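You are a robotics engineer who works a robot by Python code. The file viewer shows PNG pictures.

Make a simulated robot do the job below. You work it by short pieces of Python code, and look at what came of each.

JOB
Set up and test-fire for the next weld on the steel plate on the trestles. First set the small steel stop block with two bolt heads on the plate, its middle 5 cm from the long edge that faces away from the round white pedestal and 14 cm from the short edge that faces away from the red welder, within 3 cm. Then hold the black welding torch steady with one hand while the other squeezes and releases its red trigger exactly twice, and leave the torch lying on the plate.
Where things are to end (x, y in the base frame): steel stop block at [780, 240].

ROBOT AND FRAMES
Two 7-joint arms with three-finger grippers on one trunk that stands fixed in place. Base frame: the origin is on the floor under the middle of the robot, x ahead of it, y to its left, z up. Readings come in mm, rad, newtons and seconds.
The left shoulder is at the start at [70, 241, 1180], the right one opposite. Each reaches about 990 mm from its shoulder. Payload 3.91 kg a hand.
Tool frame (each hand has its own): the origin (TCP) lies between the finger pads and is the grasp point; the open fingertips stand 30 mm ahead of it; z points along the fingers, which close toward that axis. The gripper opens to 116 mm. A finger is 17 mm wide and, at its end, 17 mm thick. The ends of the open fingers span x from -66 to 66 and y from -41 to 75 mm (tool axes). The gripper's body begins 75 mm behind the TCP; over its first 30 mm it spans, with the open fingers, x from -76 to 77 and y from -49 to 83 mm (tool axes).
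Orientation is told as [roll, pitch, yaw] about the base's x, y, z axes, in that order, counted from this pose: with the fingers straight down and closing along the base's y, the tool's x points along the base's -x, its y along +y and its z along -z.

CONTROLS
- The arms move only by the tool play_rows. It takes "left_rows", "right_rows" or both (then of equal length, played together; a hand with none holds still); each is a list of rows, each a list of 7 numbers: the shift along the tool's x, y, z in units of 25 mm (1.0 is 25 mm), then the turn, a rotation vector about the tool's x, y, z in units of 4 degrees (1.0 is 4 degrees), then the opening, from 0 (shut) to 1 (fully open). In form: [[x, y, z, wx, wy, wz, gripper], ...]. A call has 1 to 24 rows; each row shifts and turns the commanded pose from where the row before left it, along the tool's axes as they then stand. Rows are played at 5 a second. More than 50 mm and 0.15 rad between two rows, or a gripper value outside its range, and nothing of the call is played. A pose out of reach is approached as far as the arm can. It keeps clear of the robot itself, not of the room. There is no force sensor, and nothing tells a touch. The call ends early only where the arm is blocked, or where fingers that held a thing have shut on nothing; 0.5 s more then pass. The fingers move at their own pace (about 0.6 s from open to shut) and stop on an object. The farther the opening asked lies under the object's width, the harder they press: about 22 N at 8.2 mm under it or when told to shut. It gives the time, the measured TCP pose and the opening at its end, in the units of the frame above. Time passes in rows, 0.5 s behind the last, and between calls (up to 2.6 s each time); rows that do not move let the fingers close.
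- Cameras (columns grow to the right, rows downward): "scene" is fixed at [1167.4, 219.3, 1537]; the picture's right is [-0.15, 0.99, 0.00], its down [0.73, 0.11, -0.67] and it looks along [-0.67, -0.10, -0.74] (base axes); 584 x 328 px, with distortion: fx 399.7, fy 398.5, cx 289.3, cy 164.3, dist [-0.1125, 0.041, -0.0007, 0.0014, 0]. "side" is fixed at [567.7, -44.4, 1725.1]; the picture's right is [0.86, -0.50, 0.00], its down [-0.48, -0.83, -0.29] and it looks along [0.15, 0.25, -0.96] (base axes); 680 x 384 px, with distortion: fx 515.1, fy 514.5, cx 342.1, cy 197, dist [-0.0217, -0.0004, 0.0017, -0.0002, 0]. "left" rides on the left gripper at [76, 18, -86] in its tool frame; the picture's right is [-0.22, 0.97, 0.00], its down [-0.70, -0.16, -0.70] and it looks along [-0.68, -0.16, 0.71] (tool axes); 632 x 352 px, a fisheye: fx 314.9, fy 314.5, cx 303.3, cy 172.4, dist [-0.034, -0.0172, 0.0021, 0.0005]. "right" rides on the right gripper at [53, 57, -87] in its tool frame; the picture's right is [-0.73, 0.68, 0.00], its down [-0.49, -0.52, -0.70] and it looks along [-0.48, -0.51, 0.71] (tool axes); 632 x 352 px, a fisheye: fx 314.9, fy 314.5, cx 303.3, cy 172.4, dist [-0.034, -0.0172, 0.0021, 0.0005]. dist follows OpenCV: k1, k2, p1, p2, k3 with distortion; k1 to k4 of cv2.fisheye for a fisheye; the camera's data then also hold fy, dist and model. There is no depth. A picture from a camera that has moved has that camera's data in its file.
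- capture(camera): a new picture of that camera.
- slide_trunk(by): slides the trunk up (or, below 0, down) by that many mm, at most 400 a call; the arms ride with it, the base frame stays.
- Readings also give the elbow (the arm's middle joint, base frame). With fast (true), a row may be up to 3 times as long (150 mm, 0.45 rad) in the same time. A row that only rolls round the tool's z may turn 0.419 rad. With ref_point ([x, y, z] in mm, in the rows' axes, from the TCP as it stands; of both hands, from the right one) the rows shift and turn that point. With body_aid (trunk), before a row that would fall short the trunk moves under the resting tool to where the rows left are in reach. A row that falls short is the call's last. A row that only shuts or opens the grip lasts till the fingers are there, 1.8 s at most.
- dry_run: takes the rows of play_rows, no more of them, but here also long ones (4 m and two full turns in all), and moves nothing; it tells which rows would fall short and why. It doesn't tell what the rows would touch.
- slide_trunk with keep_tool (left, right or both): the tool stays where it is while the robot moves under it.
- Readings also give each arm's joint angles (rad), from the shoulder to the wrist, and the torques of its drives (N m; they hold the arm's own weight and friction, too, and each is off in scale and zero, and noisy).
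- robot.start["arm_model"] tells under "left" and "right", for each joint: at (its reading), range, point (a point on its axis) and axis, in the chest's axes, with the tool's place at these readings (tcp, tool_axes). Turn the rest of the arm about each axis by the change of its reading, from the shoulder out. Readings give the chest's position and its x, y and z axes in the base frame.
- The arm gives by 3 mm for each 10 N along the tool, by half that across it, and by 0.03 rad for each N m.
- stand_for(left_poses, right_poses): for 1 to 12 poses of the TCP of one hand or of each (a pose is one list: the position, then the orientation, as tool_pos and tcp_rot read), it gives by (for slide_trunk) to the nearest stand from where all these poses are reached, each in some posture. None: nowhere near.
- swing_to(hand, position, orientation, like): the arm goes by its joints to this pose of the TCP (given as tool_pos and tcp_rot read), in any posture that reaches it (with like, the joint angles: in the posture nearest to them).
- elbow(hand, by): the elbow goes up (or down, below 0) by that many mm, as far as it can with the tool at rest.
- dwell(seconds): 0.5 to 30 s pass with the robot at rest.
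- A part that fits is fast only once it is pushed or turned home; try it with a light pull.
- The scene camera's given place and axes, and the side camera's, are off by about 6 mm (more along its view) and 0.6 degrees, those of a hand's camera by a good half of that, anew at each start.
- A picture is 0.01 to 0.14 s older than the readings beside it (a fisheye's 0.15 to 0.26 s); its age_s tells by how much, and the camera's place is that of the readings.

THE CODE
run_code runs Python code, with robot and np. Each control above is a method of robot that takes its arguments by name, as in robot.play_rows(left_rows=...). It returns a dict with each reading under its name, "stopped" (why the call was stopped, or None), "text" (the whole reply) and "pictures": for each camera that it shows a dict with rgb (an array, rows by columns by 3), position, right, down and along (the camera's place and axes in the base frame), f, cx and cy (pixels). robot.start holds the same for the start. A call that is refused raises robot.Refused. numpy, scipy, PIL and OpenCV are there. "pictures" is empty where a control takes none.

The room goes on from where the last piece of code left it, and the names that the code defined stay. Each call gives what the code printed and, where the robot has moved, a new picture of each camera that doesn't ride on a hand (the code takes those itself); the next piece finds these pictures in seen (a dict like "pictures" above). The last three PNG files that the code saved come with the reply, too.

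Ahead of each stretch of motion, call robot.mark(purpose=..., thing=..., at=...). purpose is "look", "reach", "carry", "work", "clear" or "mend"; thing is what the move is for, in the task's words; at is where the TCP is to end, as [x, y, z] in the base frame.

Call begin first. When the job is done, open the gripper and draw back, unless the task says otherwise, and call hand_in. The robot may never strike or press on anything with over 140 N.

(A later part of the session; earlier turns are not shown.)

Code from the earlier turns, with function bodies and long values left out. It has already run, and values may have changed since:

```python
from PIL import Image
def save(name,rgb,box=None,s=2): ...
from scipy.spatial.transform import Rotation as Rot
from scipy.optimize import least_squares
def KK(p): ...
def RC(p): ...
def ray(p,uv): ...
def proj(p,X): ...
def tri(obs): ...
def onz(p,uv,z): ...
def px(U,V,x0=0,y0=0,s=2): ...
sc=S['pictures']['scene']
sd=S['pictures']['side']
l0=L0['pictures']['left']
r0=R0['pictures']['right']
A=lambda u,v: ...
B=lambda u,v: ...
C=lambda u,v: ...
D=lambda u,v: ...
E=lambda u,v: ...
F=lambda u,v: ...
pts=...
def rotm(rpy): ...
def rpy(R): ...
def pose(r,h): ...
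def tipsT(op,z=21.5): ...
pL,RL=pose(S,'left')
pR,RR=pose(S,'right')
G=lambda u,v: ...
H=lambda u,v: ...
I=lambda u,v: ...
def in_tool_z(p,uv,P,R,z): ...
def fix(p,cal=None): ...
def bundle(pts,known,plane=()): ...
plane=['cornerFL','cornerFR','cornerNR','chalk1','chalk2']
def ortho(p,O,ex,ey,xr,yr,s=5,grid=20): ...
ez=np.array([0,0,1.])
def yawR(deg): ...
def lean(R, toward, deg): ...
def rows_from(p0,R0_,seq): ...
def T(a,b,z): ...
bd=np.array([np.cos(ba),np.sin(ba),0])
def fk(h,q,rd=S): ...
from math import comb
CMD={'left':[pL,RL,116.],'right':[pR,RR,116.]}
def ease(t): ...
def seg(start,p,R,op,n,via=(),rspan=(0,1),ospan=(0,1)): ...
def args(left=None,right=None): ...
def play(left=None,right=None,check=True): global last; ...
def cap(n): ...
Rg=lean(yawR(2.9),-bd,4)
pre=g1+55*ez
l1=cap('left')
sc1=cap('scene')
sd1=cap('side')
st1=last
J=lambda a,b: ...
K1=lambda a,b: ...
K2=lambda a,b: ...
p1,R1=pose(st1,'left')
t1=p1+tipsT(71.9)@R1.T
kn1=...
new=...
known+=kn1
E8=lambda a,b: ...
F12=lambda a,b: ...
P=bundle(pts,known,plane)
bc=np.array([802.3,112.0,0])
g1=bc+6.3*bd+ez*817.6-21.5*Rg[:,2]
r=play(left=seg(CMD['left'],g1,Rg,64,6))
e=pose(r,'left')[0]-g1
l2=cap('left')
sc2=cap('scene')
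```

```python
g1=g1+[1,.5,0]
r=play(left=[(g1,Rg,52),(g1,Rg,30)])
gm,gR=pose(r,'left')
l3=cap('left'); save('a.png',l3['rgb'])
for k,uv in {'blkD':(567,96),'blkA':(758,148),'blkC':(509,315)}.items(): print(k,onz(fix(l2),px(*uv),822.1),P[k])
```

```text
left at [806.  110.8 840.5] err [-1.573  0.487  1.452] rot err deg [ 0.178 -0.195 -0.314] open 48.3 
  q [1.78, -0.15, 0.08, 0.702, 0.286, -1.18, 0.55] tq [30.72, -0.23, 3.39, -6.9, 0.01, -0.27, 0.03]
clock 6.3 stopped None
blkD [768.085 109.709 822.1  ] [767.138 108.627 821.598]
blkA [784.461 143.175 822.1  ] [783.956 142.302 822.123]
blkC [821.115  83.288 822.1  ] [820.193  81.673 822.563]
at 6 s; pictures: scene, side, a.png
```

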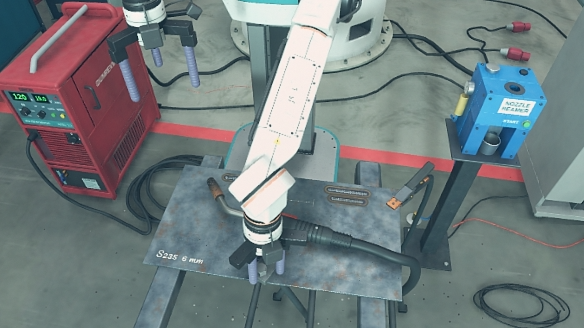

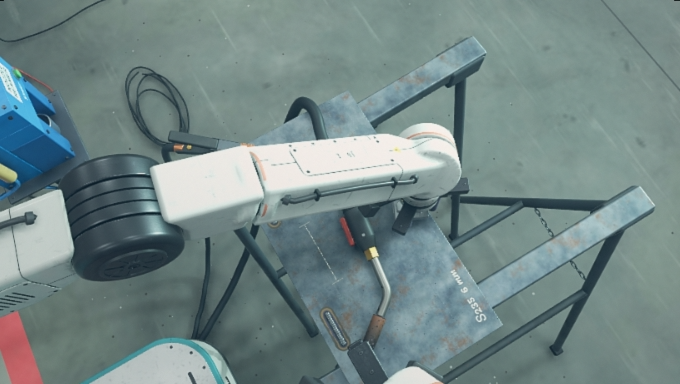

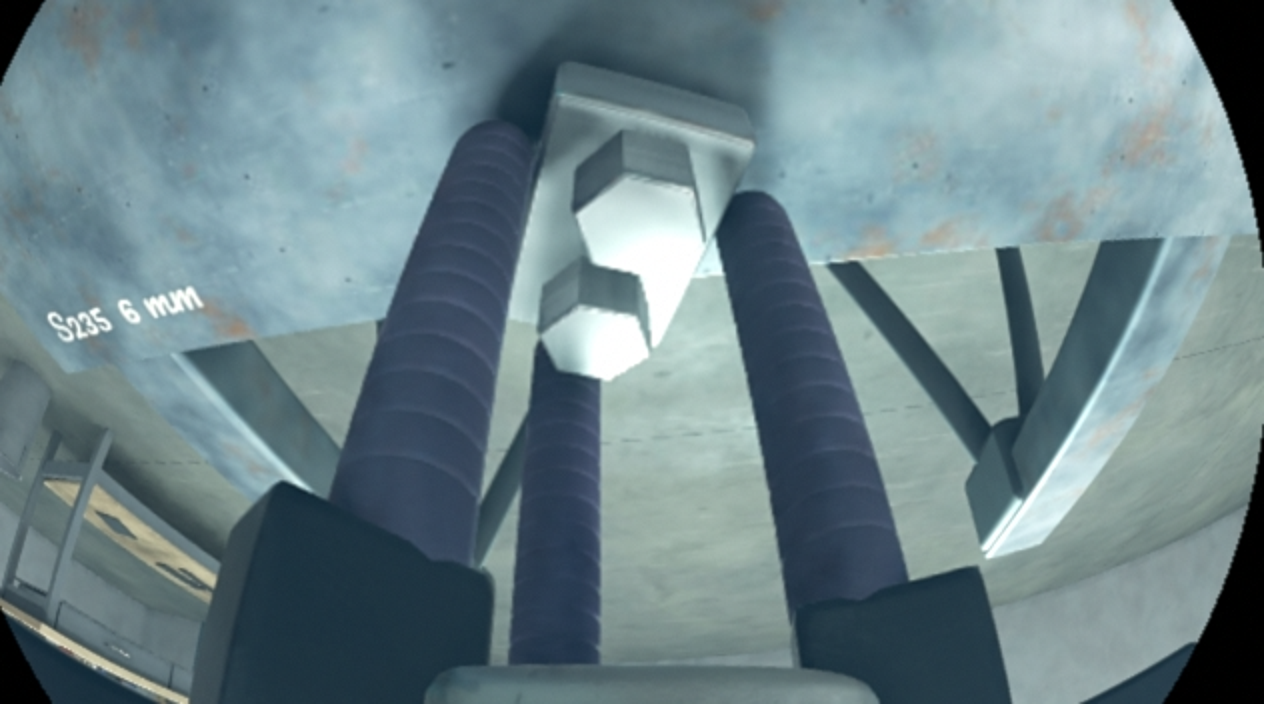

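```python
from scipy.spatial import cKDTree
u=P['screw2']-P['screw1'];u[2]=0;u/=np.linalg.norm(u); v=np.array([u[1],-u[0],0]); O=np.array([*P['screw1'][:2],826.])
az=np.degrees(np.arctan2(u[1],u[0])); print(az)
def box(lo,hi,st=3): return np.stack(np.meshgrid(*[np.linspace(a,b,max(2,int((b-a)/st)+1)) for a,b in zip(lo,hi)]),-1).reshape(-1,3)
def cyl(r,z0,z1,c=(0,0)): 
    a=np.linspace(0,2*np.pi,int(r*2)+8); return np.array([[c[0]+r*np.cos(t),c[1]+r*np.sin(t),z] for t in a for z in np.arange(z0,z1+1,3)])
def sph(r,c):
    d=np.random.RandomState(0).randn(int(r*r*2),3); return d/np.linalg.norm(d,axis=1)[:,None]*r+c
def hand(h,op):
    r=op/2+8.5; ps=[cyl(38,-175,-75),sph(60,[0,0,-225])]
    for a in(90,210,330):
        Rz=Rot.from_euler('z',a,degrees=True).as_matrix()
        ps+=[box([20,-12,-102],[82,12,-80])@Rz.T,box([r-14,-12,-80],[r+16,12,-60])@Rz.T,cyl(8.5,-60,24,(r,0))@Rz.T]
    ps+=[sph(24,[85,20,-97]),sph(24,[-44,19,-100])] if h=='left' else [sph(24,[58,65,-97]),sph(24,[-40,27,-100])]
    return np.vstack(ps)
for uL,tL,tR in[(90,14,10),(90,18,12),(100,12,10),(100,15,10),(110,10,8),(118,10,8)]:
    RhL=lean(yawR(az-60),u,tL); RhR=lean(yawR(az-240),-u,tR)
    hL=T(uL,-7,824)-21.5*RhL[:,2]; hR=T(27,8,825)-21.5*RhR[:,2]
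    a=hand('left',53)@RhL.T+hL; kd=cKDTree(a); out=[]
    for back in(0,15,30,45):
        b=hand('right',84)@RhR.T+hR-back*RhR[:,2]; d,i=kd.query(b); out.append((round(d.min(),1),round(b[d.argmin()][2])))
    print(uL,tL,tR,out)
Image.fromarray(np.vstack([ortho(p,O,u,v,(-60,190),(-40,40),6,10) for p in(sd,sc,l0)])).save('a.png')
```

```text
81.36997564279076
90 14 10 [(np.float64(4.9), 832), (np.float64(10.8), 846), (np.float64(16.9), 861), (np.float64(22.9), 876)]
90 18 12 [(np.float64(6.0), 833), (np.float64(13.3), 848), (np.float64(20.7), 863), (np.float64(28.2), 877)]
100 12 10 [(np.float64(14.3), 832), (np.float64(19.9), 846), (np.float64(25.4), 861), (np.float64(30.1), 970)]
100 15 10 [(np.float64(14.5), 832), (np.float64(20.7), 846), (np.float64(27.0), 861), (np.float64(33.3), 876)]
110 10 8 [(np.float64(22.7), 936), (np.float64(23.3), 940), (np.float64(26.5), 955), (np.float64(30.7), 970)]
118 10 8 [(np.float64(28.2), 936), (np.float64(28.9), 940), (np.float64(32.4), 955), (np.float64(36.5), 970)]
at 6 s; pictures: a.png
```

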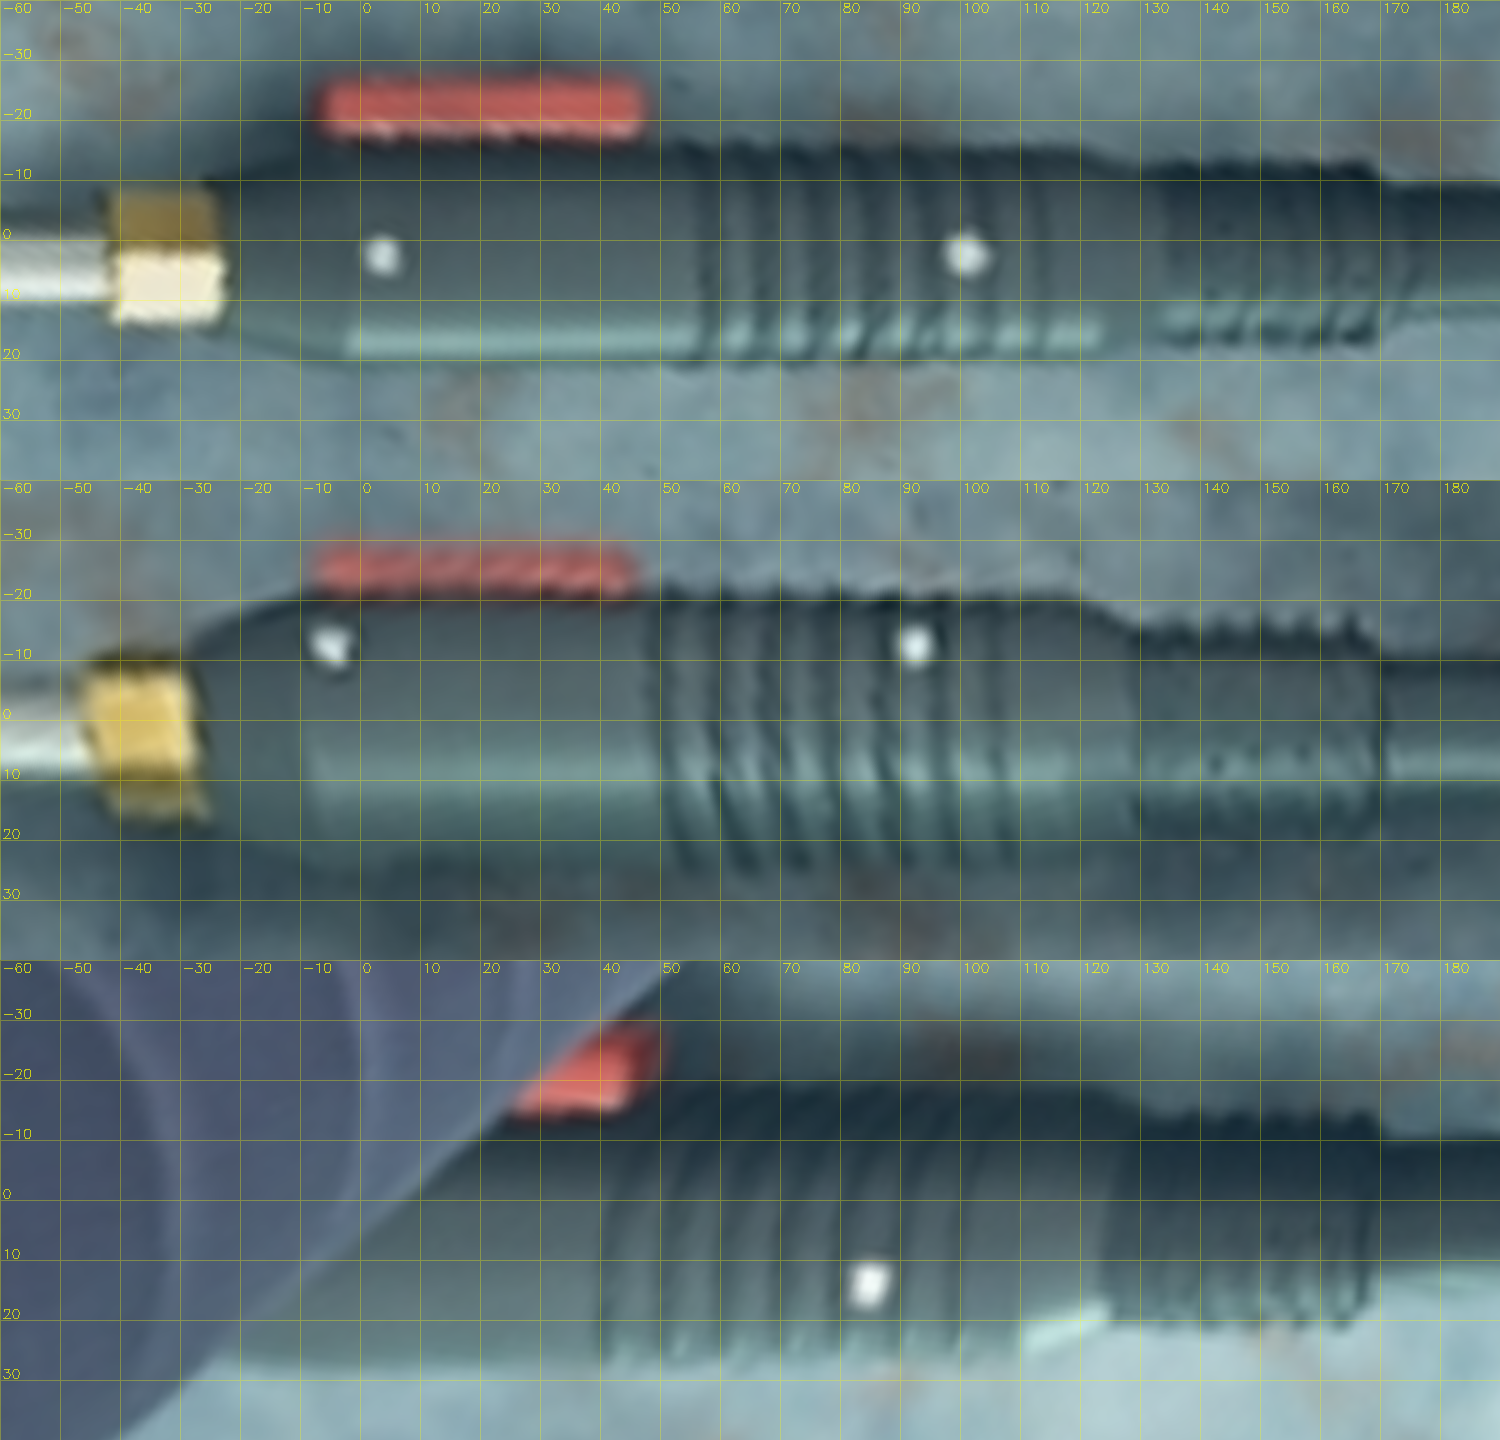

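```python
goal=np.array([781.5,241.5,0]); g2=g1+goal-np.array([802.6,112.6,0])
robot.mark(purpose='carry',thing='steel stop block',at=list(map(float,g2)))
r=play(left=seg([g1,Rg,30],g1+[-2,4,22],Rg,30,4,via=[g1+14*ez]))
l4=cap('left'); save('a.png',l4['rgb'])
```

```text
left at [805.4 113.9 863. ] err [-0.173 -0.413  1.952] rot err deg [ 0.178 -0.195 -0.314] open 48.3 
  q [1.84, -0.141, 0.087, 0.756, 0.291, -1.183, 0.546] tq [33.19, -0.69, 4.05, -8.34, 0.13, -0.31, 0.05]
clock 7.4 stopped None
at 7 s; pictures: scene, side, a.png
```

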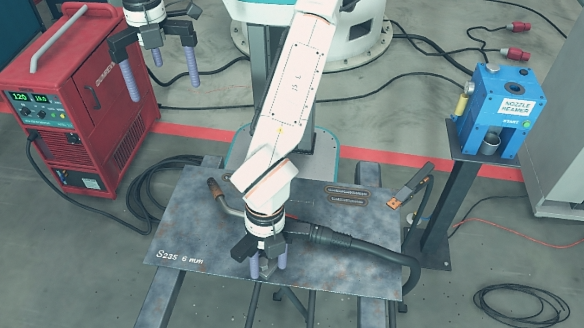

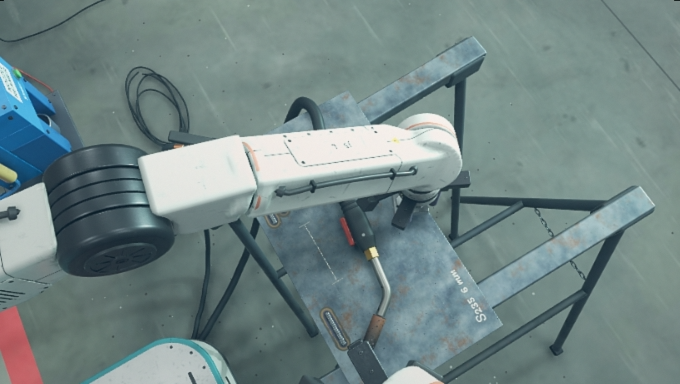

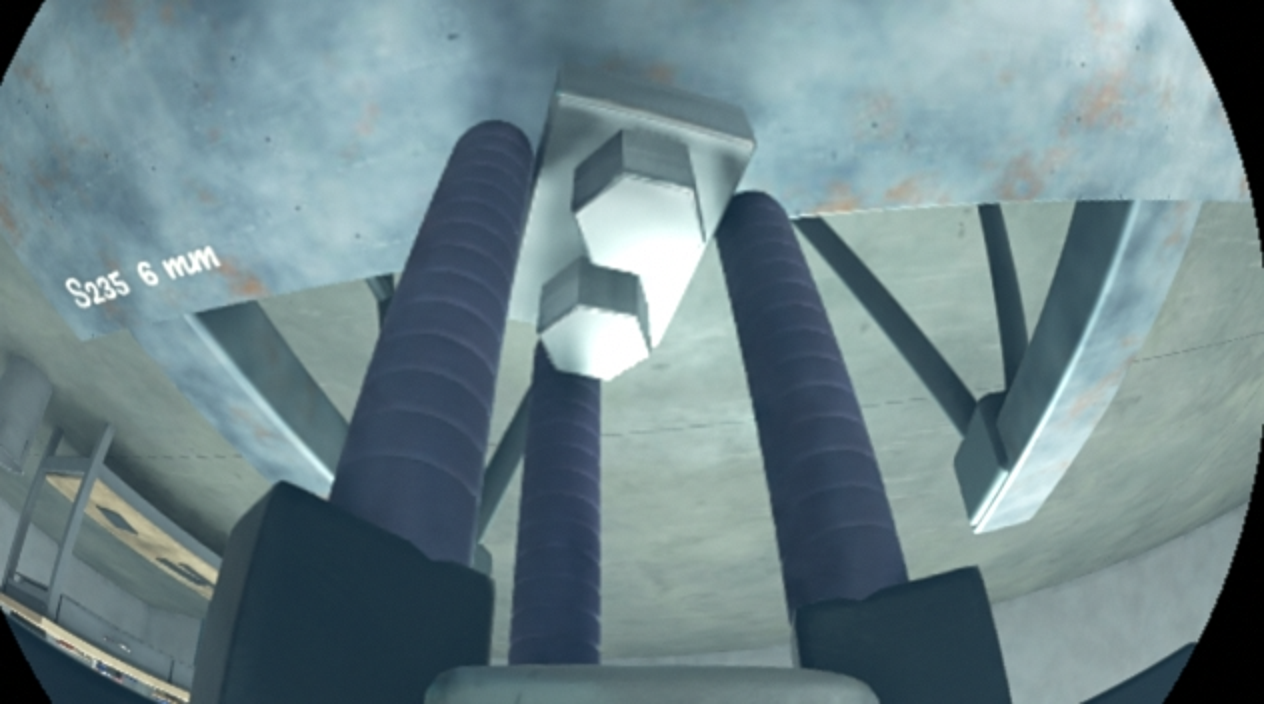

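```python
g2=g2-[0,0,.3]; s=CMD['left'][0]
r=play(left=seg(CMD['left'],g2,Rg,30,11,via=[s+[-5,50,20],g2+[2,0,50]]))
print(pose(r,'left')[0]-gm)
l5=cap('left'); sc5=cap('scene'); save('a.png',l5['rgb']); save('b.png',sc5['rgb'],(270,170,410,310),7)
```

```text
left at [786.  239.7 840. ] err [-0.473  0.487  1.252] rot err deg [ 0.179 -0.195 -0.2  ] open 48.3 
  q [1.901, 0.038, 0.054, 0.955, 0.232, -1.028, 0.33] tq [31.23, -2.09, 3.93, -6.83, 0.02, -0.29, 0.06]
clock 9.8 stopped None
[-20.  128.9  -0.5]
at 10 s; pictures: scene, side, a.png, b.png
```

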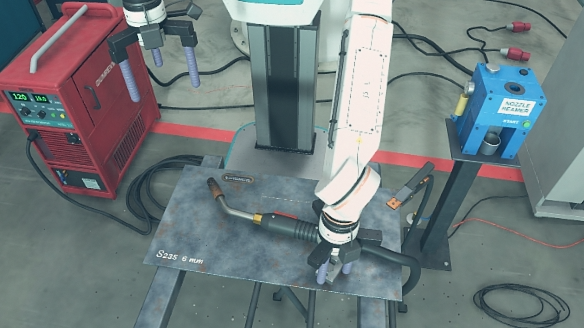

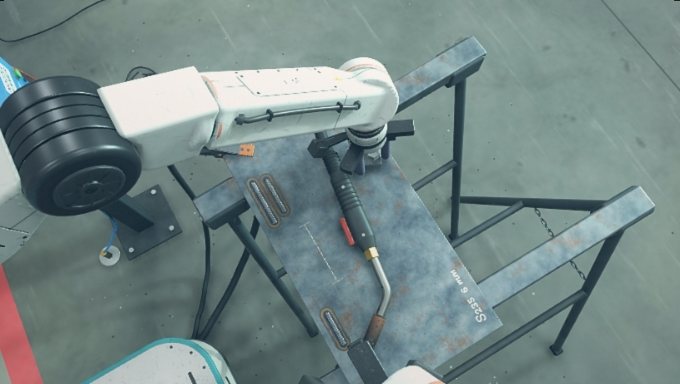

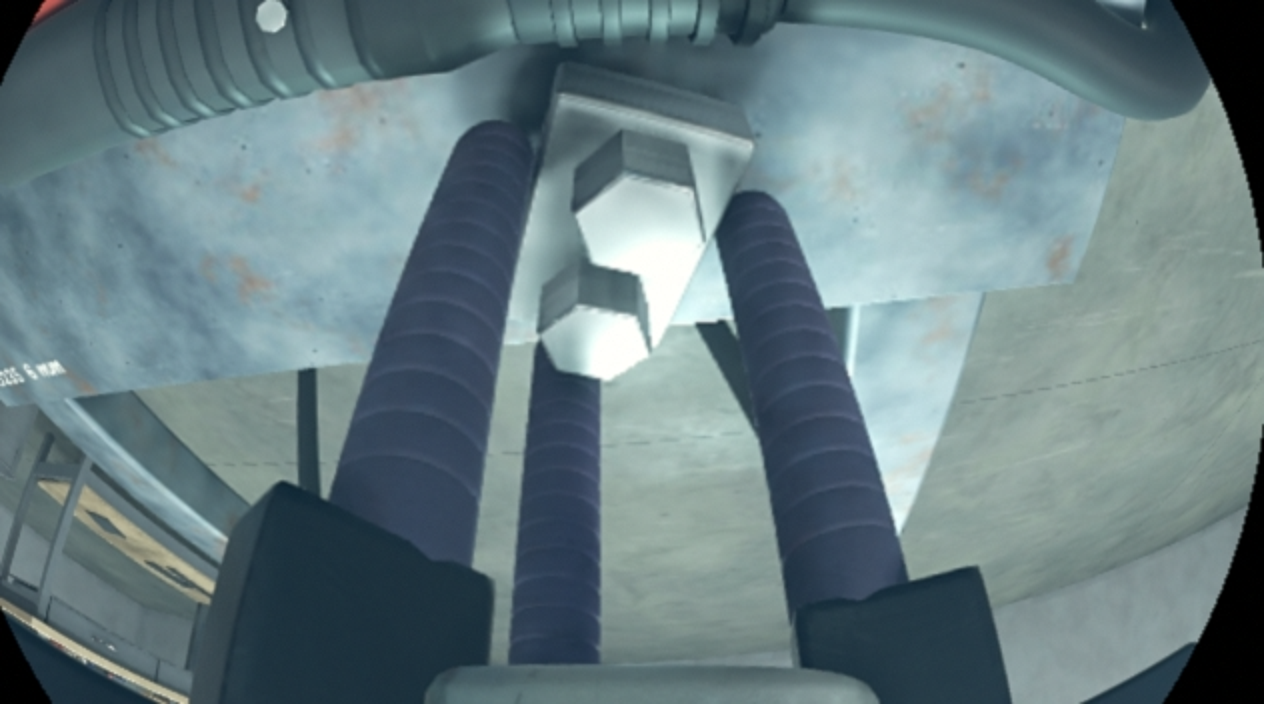

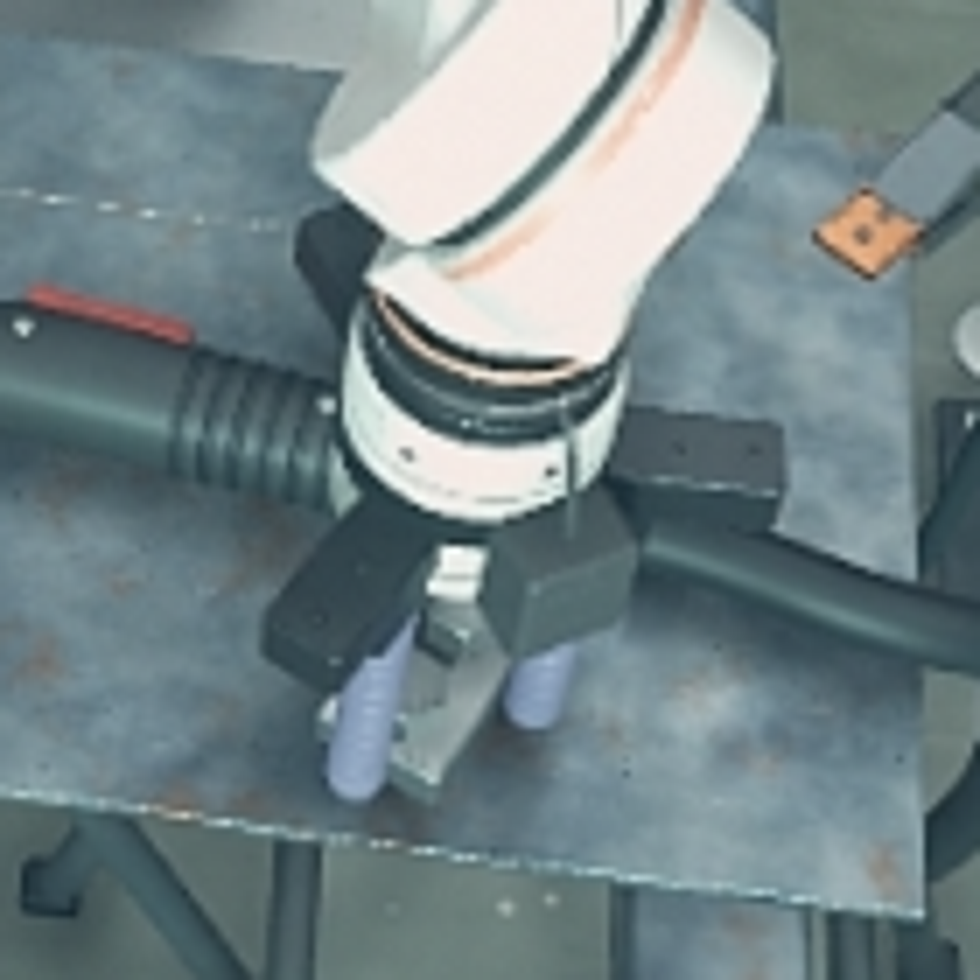

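```python
print('screw2 check',onz(fix(l5),px(271,15),845.4),P['screw2'])
robot.mark(purpose='clear',thing='steel stop block',at=list(map(float,g2)))
play(left=[(g2,Rg,63)])
RhL=lean(yawR(az-61.5),u,11)
hL=T(108,-6.3,823.8)-21.5*RhL[:,2]; hLo=hL-3*v; preL=hLo-52*RhL[:,2]
robot.mark(purpose='reach',thing='black welding torch',at=list(map(float,hL)))
sq=seg(CMD['left'],preL,RhL,74,11,via=[g2+60*ez,g2+[0,0,85],preL-25*RhL[:,2]],rspan=(.3,1),ospan=(.4,.9))
for p,R,o in sq:
    t=p+tipsT(o)@R.T; print(p,[(round((x-O)@u),round((x-O)@v),round(x[2])) for x in t])
r=play(left=sq); st6=r
l6=cap('left'); sc6=cap('scene'); sd6=cap('side'); save('a.png',l6['rgb']); save('b.png',sc6['rgb'],(250,160,400,310),7)
```

```text
screw2 check [713.645 205.35  845.4  ] [711.461 202.749 845.859]
left at [785.9 240.3 839.9] err [-0.573  1.087  1.152] rot err deg [-0.058 -0.035 -0.157] open 63.0 
  q [1.901, 0.04, 0.056, 0.955, 0.232, -1.026, 0.326] tq [29.56, -1.92, 4.06, -6.55, 0.04, -0.2, 0.05]
clock 10.4 stopped None
[786.473 239.213 841.661] [(181, 62, 819), (115, 40, 819), (129, 108, 823)]
[786.436 239.212 850.164] [(181, 62, 827), (115, 40, 827), (129, 108, 832)]
[786.034 239.192 863.562] [(181, 62, 841), (115, 40, 841), (129, 108, 845)]
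[783.886 239.085 880.628] [(180, 59, 858), (115, 38, 858), (129, 105, 862)]
[776.166 238.668 898.516] [(178, 50, 875), (112, 31, 877), (128, 98, 880)]
[759.831 237.665 910.334] [(175, 32, 886), (106, 15, 890), (126, 83, 891)]
[740.601 236.239 913.473] [(170, 10, 888), (98, -3, 894), (123, 66, 894)]
[723.681 234.608 911.083] [(166, -9, 884), (91, -19, 894), (120, 51, 891)]
[711.774 232.89  905.35 ] [(161, -24, 877), (84, -29, 890), (118, 41, 885)]
[706.808 231.415 898.758] [(158, -30, 870), (81, -33, 885), (117, 37, 878)]
[706.321 230.86  895.95 ] [(157, -31, 867), (80, -33, 882), (117, 36, 875)]
left at [703.4 231.  897. ] err [-2.921  0.14   1.05 ] rot err deg [ 0.055 -0.295 -0.114] open 74.4 
  q [2.162, 0.119, 0.066, 1.333, 0.356, -1.009, 0.497] tq [27.46, -2.88, 5.01, -5.35, 0.27, -0.36, 0.15]
clock 13.7 stopped None
at 14 s; pictures: scene, side, a.png, b.png
```

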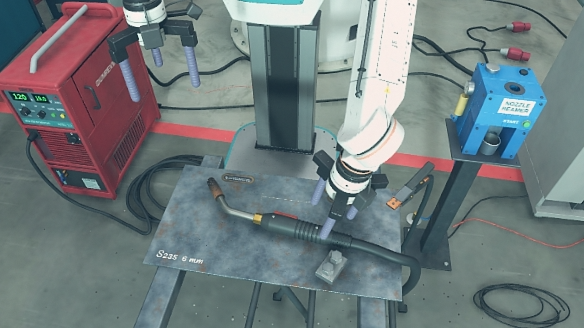

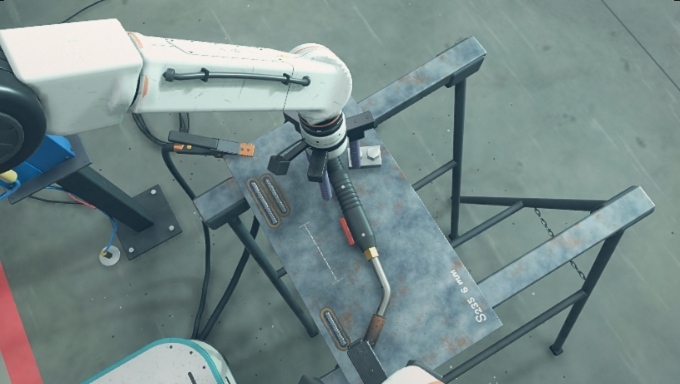

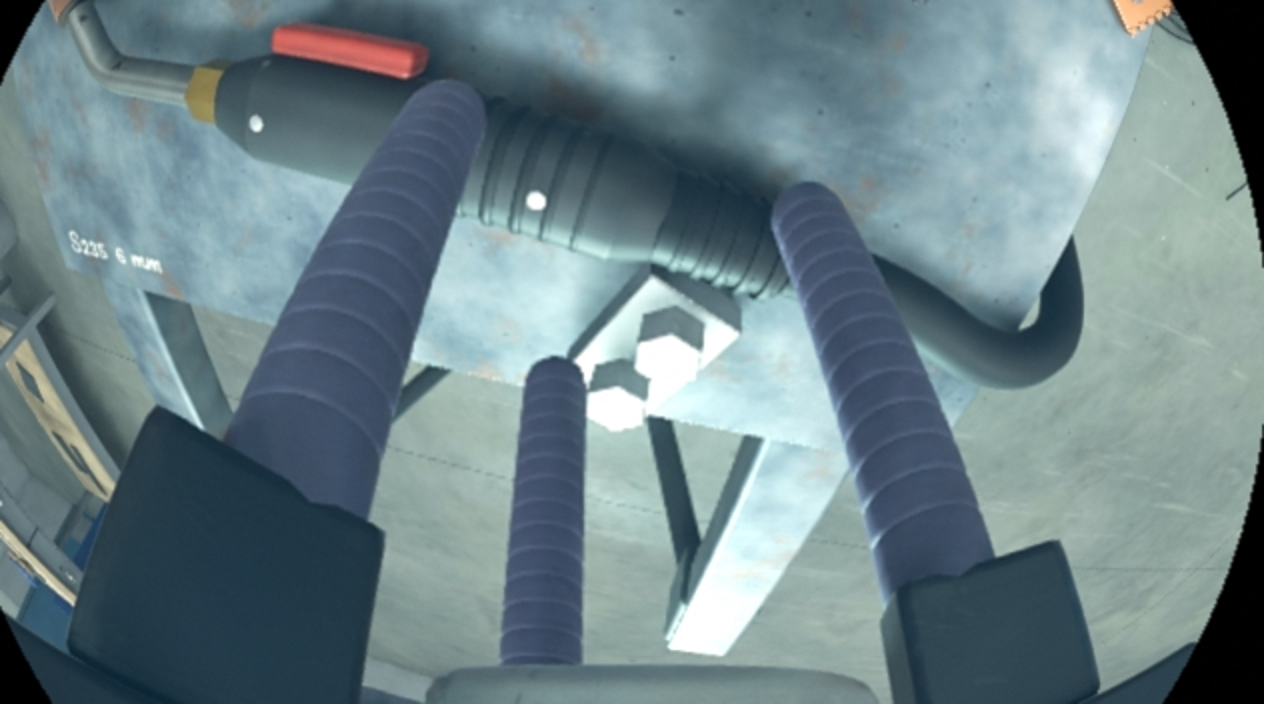

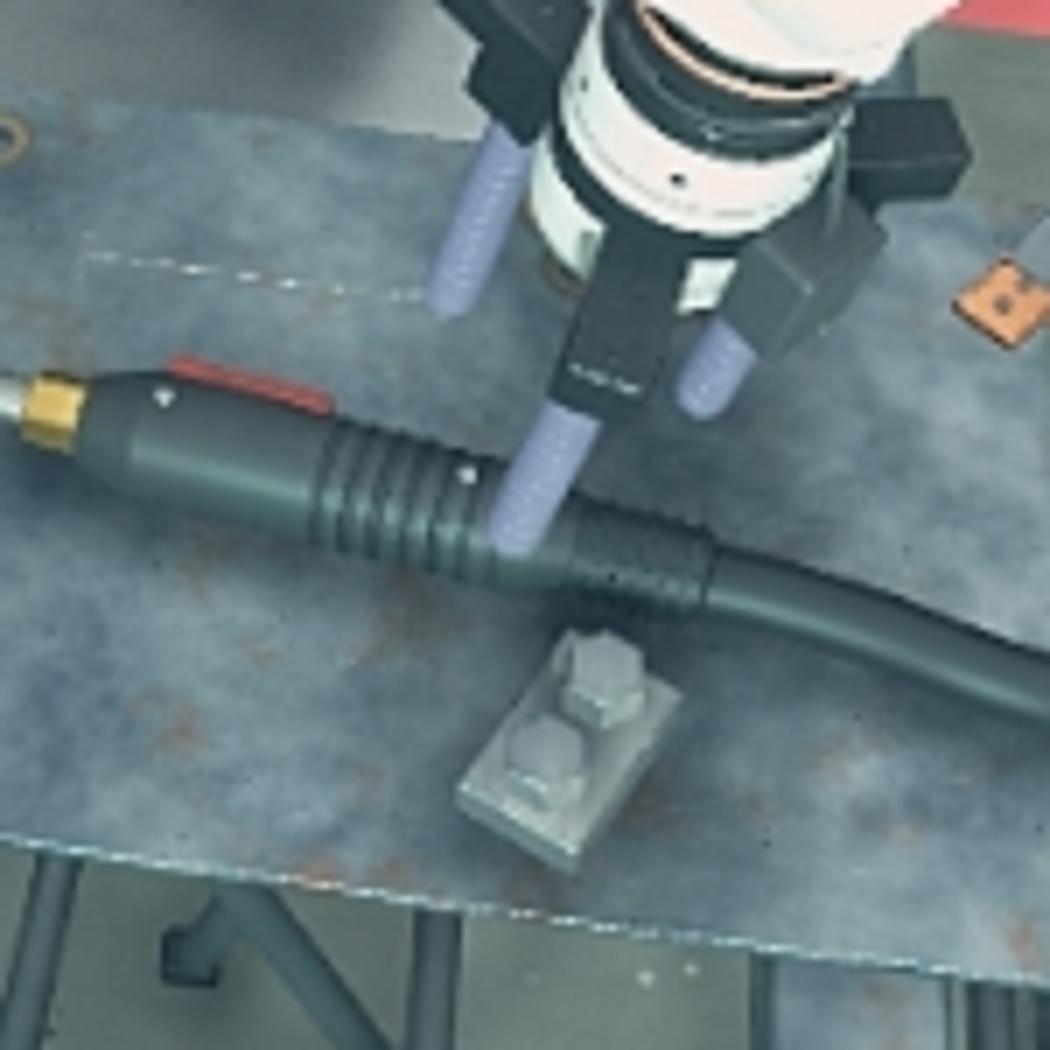

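```python
M=lambda a,b:(l6,px(a,b)); N=lambda a,b:(sc6,px(a,b,250,160,7))
p6,R6=pose(st6,'left'); t6=p6+tipsT(74.4)@R6.T
kn6=[(t6[0],N(702,395)),(t6[1],N(450,294)),(t6[2],N(515,531))]
for X,(p,uv) in kn6: print(proj(fix(p),X)[0]-uv)
known+=kn6
pts['screw1'].append(M(256,123)); pts['screw2']+=[M(536,201),(l5,px(271,15))]
pts['cornerFL'].append((l5,px(1074,282))); pts['cornerFR'].append(M(65,266))
pts['blkD'].append((l2,px(567,96)));pts['blkA'].append((l2,px(758,148)));pts['blkC'].append((l2,px(509,315)))
pts['nA']=[M(741,333),N(684,694)]; pts['nC']=[M(569,359),N(457,793)]; pts['nb1']=[M(669,361),N(607,666)]; pts['nb2']=[M(616,408),N(544,750)]
P=bundle(pts,known,plane)
print('block centre',(P['nb1']+P['nb2'])/2,(P['nA']+P['nC'])/2)
for k in('screw1','screw2'): print(k,(P[k]-O)@u,(P[k]-O)@v,P[k][2])
# handle silhouette fit
sil=[M(300,171),M(345,183),M(590,255),M(625,140),M(432,83),M(262,56),C(530,620),C(630,860),C(293,665),B(500,447),B(690,505),B(1090,385),B(1080,592),E8(200,462),E8(350,440),E8(700,168),E8(720,393)]
def rs(x):
    o=[]
    a=O+v*x[0]+ez*(x[1]-O[2]); w=u+v*x[2]; w/=np.linalg.norm(w)
    for p,uv in sil:
        c,d=ray(fix(p),uv); n=np.cross(d,w); n/=np.linalg.norm(n); o.append(abs((a-c)@n)-x[3])
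    return o
o=least_squares(rs,[1,826,0,18]); print(o.x,o.fun)
save('a.png',l6['rgb'],(80,0,260,100),8)
```

```text
[ 0.434 -0.524]
[ 0.424 -0.239]
[-0.04  -0.289]
cost 44.49827760053271 211 plane 806.1482969343583 0.722865395594701
{'scene': array([ 0.976, -0.485, -7.952, -0.142, -0.174,  0.118]), 'side': array([-0.363,  0.931, -2.088,  0.168, -0.065,  0.301]), 'left': array([ 1.59 ,  1.363, -4.575, -0.472,  0.142,  0.298]), 'right': array([-0.683,  0.435, -3.64 ,  0.047,  0.422,  0.   ])}
cornerFL [829.706 383.736 806.127] [0.681 0.669 0.719]
cornerFR [ 829.376 -144.185  806.179] [0.743 0.78  0.734]
cornerNR [ 549.739 -143.561  806.127] [1.361 1.431 0.747]
screw1 [697.839 109.345 845.362] [0.531 0.558 0.849]
screw2 [712.885 203.673 844.237] [0.452 0.427 0.827]
bolt1 [787.873 119.34  837.959] [0.523 0.402 0.965]
bolt2 [816.767 104.791 838.023] [0.566 0.423 0.899]
blkA [784.112 142.899 822.104] [0.524 0.374 0.905]
blkB [838.125 115.449 821.679] [0.621 0.45  0.975]
blkC [820.596  82.284 822.324] [0.596 0.456 0.799]
trig1 [673.932 107.395 830.083] [0.739 0.679 1.63 ]
trig2 [682.67  157.698 831.201] [0.739 0.684 1.614]
nut [695.375  75.609 830.456] [0.767 0.732 1.649]
chalk1 [619.277  67.507 806.171] [0.755 0.718 0.747]
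chalk2 [619.796 187.793 806.137] [0.754 0.724 0.747]
blkD [767.381 109.139 821.885] [0.671 0.398 1.443]
nA [762.341 272.988 822.162] [0.718 0.553 0.989]
nC [799.599 212.56  815.13 ] [0.761 0.626 0.986]
nb1 [766.333 249.722 839.47 ] [0.717 0.512 0.901]
nb2 [795.145 235.225 839.071] [0.752 0.582 0.889]
block centre [780.739 242.473 839.27 ] [780.97  242.774 818.646]
screw1 0.6125506032186453 0.54856206139258 845.3621957004673
screw2 96.13063858874499 1.2698069884689644 844.2374909454185
[  3.729 828.06   -0.012  18.098] [ 0.799  0.72   0.322 -0.503  0.575 -1.366 -1.383 -2.277  0.594  0.032  1.651 -0.608 -0.289  0.41   0.244  0.931  0.147]
at 14 s; pictures: a.png
```

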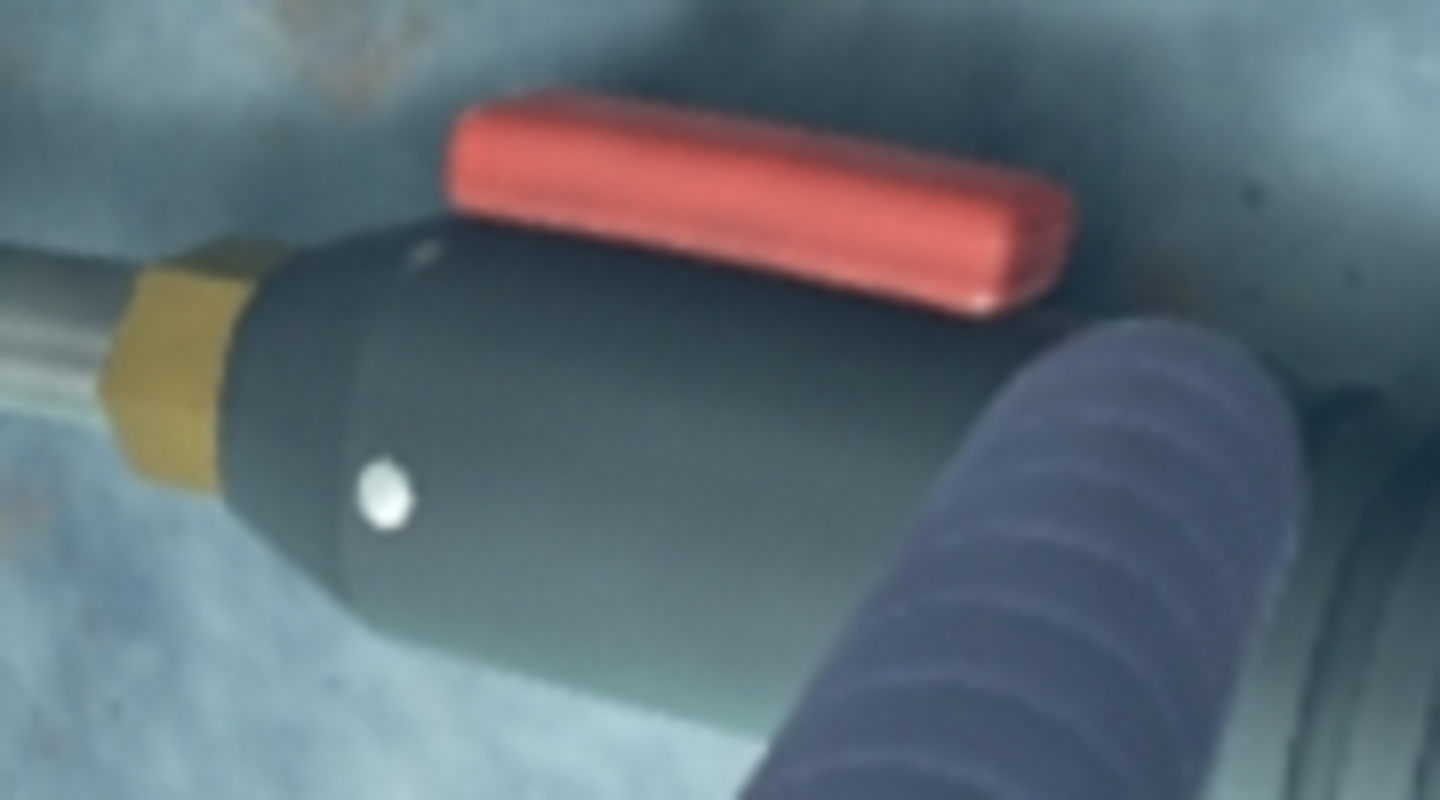

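```python
def show(h,r=None):
    r=r or last; p,R=pose(r,h); t=p+tipsT(r[h+'_opening'])@R.T
    o=np.array([[(x-O)@u,(x-O)@v,x[2]] for x in t]); print(h,'tips uvz',o.round(1).tolist()); return o
hL=T(108,-5.6,824)-21.5*RhL[:,2]
robot.mark(purpose='reach',thing='black welding torch',at=list(map(float,hL)))
r=play(left=seg(CMD['left'],hL,RhL,74,6)); o=show('left')
e=pose(r,'left')[0]-hL
if np.abs(e).max()<3.5:
    hL2=hL-(e@v)*v*.7
    r=play(left=[(hL2,RhL,64),(hL2,RhL,56),(hL2,RhL,35)]); show('left')
l7=cap('left'); sc7=cap('scene'); sd7=cap('side'); save('a.png',l7['rgb']); save('b.png',sc7['rgb'],(200,160,400,310),6)
```

```text
left at [708.  221.6 846.4] err [-0.49   1.105  1.295] rot err deg [ 0.017 -0.187 -0.114] open 74.4 
  q [2.058, 0.105, 0.079, 1.279, 0.347, -0.948, 0.475] tq [28.73, -2.52, 4.26, -5.74, 0.32, -0.2, 0.12]
clock 15.3 stopped None
left tips uvz [[148.5, -27.9, 817.6], [70.8, -30.2, 832.6], [107.8, 39.5, 825.7]]
left at [707.9 221.1 846. ] err [-1.04   0.673  0.895] rot err deg [ 0.121  0.032 -0.359] open 51.6 
  q [2.053, 0.103, 0.079, 1.272, 0.349, -0.958, 0.476] tq [28.57, -1.83, 4.17, -5.95, 0.17, -0.13, 0.15]
clock 21.5 stopped None
left tips uvz [[138.3, -22.5, 819.2], [79.9, -24.4, 830.4], [107.5, 28.0, 825.0]]
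at 23 s; pictures: scene, side, a.png, b.png
```

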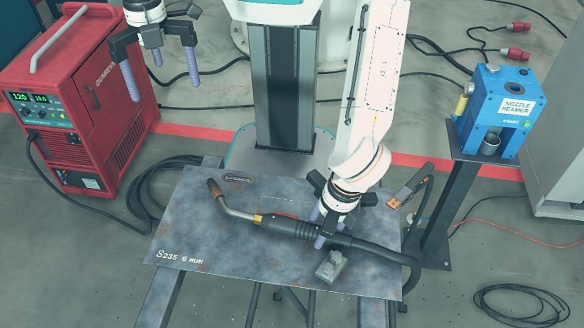

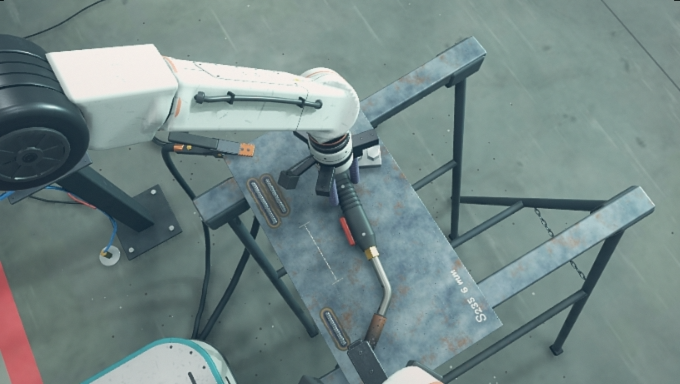

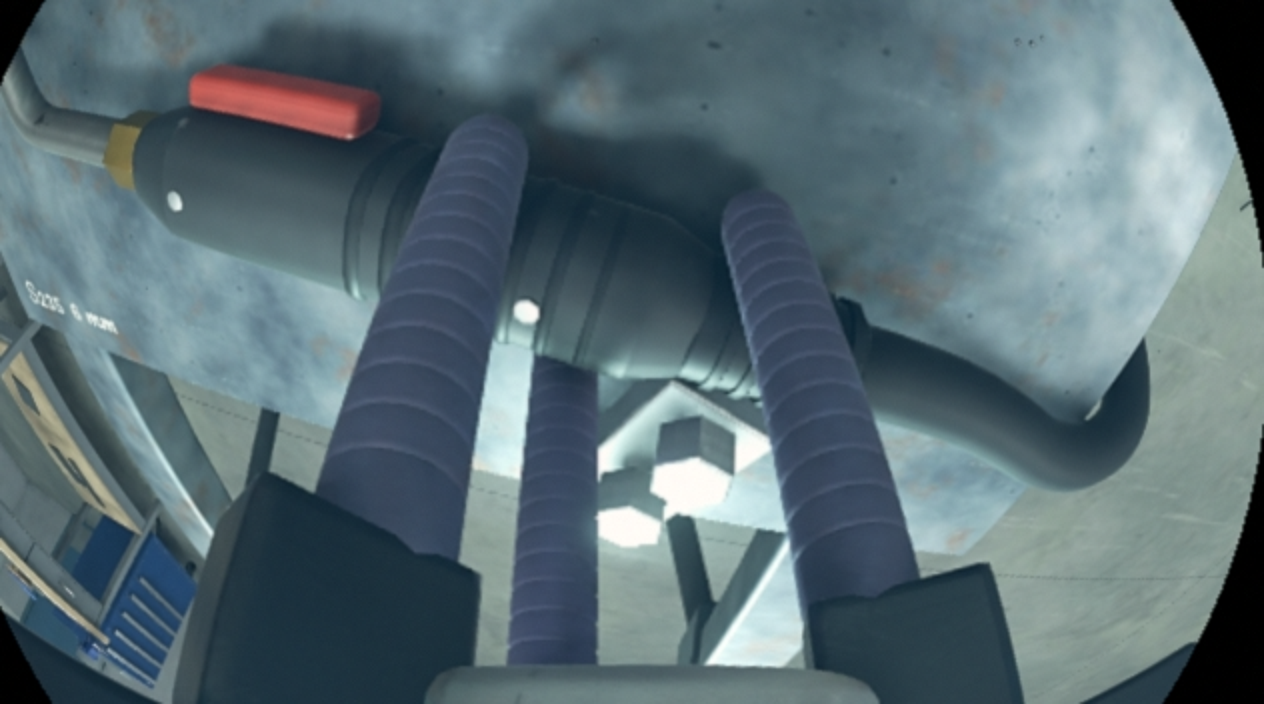

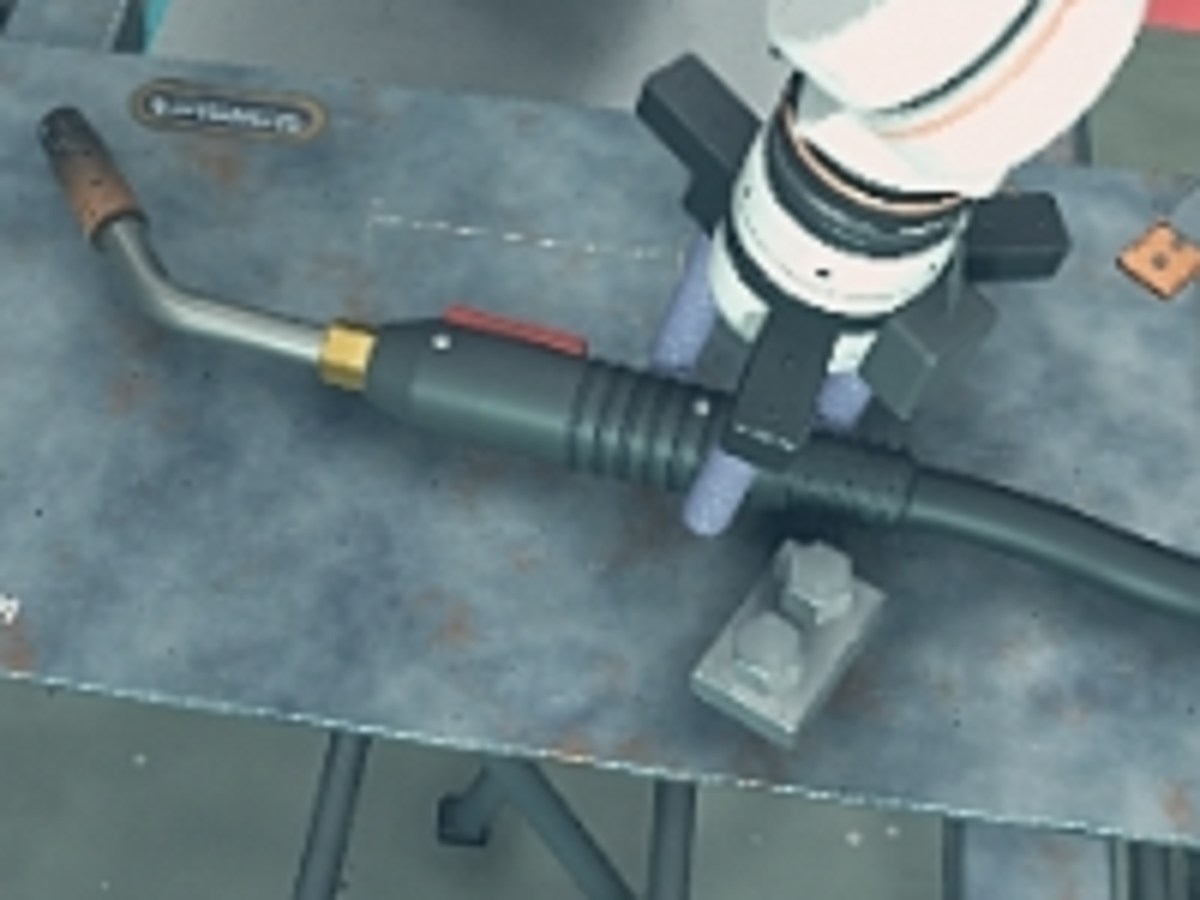

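```python
for k,uv in(('screw1',(175,201)),('screw2',(527,312))):
    x=onz(fix(l7),px(*uv),845); print(k,(x-O)@u,(x-O)@v)
pl,Rl=pose(last,'left'); kd=cKDTree(hand('left',52)@Rl.T+pl)
RhR=lean(yawR(az-240),-u,8.5)
hR=T(28,10,823.6)-21.5*RhR[:,2]; preR=hR-55*RhR[:,2]
def trap(t,a=.2):
    t=np.clip(t,0,1); k=1/(1-a)
    return k*t*t/(2*a) if t<a else (1-k*(1-t)**2/(2*a) if t>1-a else k*(t-a/2))
sq=seg(CMD['right'],preR,RhR,88,24,via=[preR-90*RhR[:,2]-40*u])
w=Rot.from_matrix(RhR@CMD['right'][1].T).as_rotvec(); print(w)
sq=[(p,Rot.from_rotvec(w*trap((i+1)/24)).as_matrix()@CMD['right'][1],o) for i,(p,R,o) in enumerate(sq)]
hp=hand('right',88)
print([round(kd.query(hp@R.T+p)[0].min()) for p,R,o in sq[8:]+[(hR,RhR,88)]])
a=args(right=sq); print(np.radians(4)*np.linalg.norm(np.array(a['right_rows'])[:,3:6],axis=1).max())
print(robot.dry_run(**args(right=sq[1:]+[(hR,RhR,88)]))['text'])
```

```text
screw1 0.037457067434139 2.4862350676086353
screw2 95.92519315678305 1.7999794545796939
[ 0.068  0.198 -2.76 ]
[165, 146, 130, 117, 100, 75, 54, 39, 33, 37, 36, 33, 33, 34, 34, 34, 18]
0.14414390901758584
every row is in reach
at 26 s; pictures: scene, side
```

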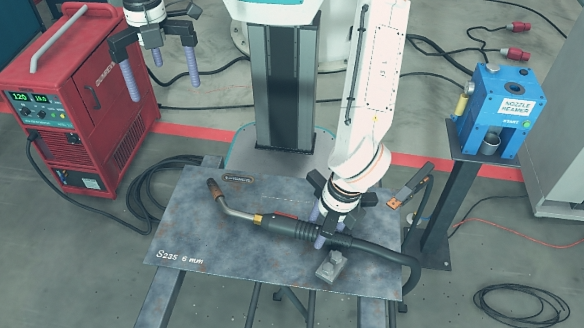

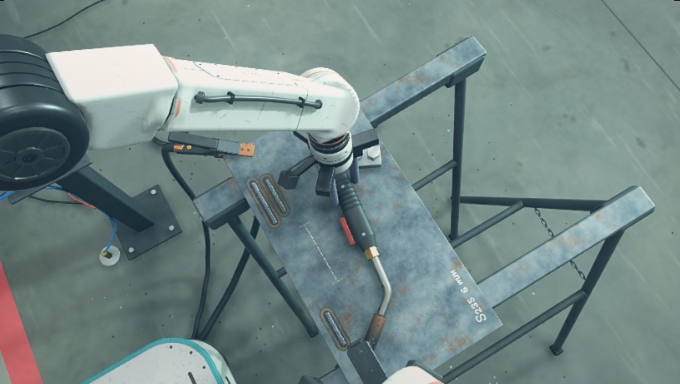

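```python
robot.mark(purpose='reach',thing='red trigger of the welding torch',at=list(map(float,hR)))
r=play(right=sq,check=False); show('right'); show('left'); st8=r
l8=cap('left'); r8=cap('right'); sc8=cap('scene'); save('a.png',l8['rgb']); save('b.png',r8['rgb']); save('c.png',sc8['rgb'],(200,100,400,300),5)
```

```text
right at [708.6 124.6 899.4] err [-0.997  0.775  0.14 ] rot err deg [-0.037 -0.016  0.076] open 89.2 
  q [1.89, -0.22, 0.67, 0.897, 2.286, 1.194, -0.014] tq [30.27, 2.8, 4.38, -8.73, 0.31, -0.01, -0.08]
clock 32.0 stopped None
right tips uvz [[-25.0, 35.5, 871.4], [66.0, 35.4, 884.9], [20.4, -44.2, 878.1]]
left tips uvz [[139.2, -22.6, 819.0], [80.9, -24.5, 830.4], [108.4, 27.8, 825.0]]
at 34 s; pictures: scene, side, a.png, b.png, c.png
```

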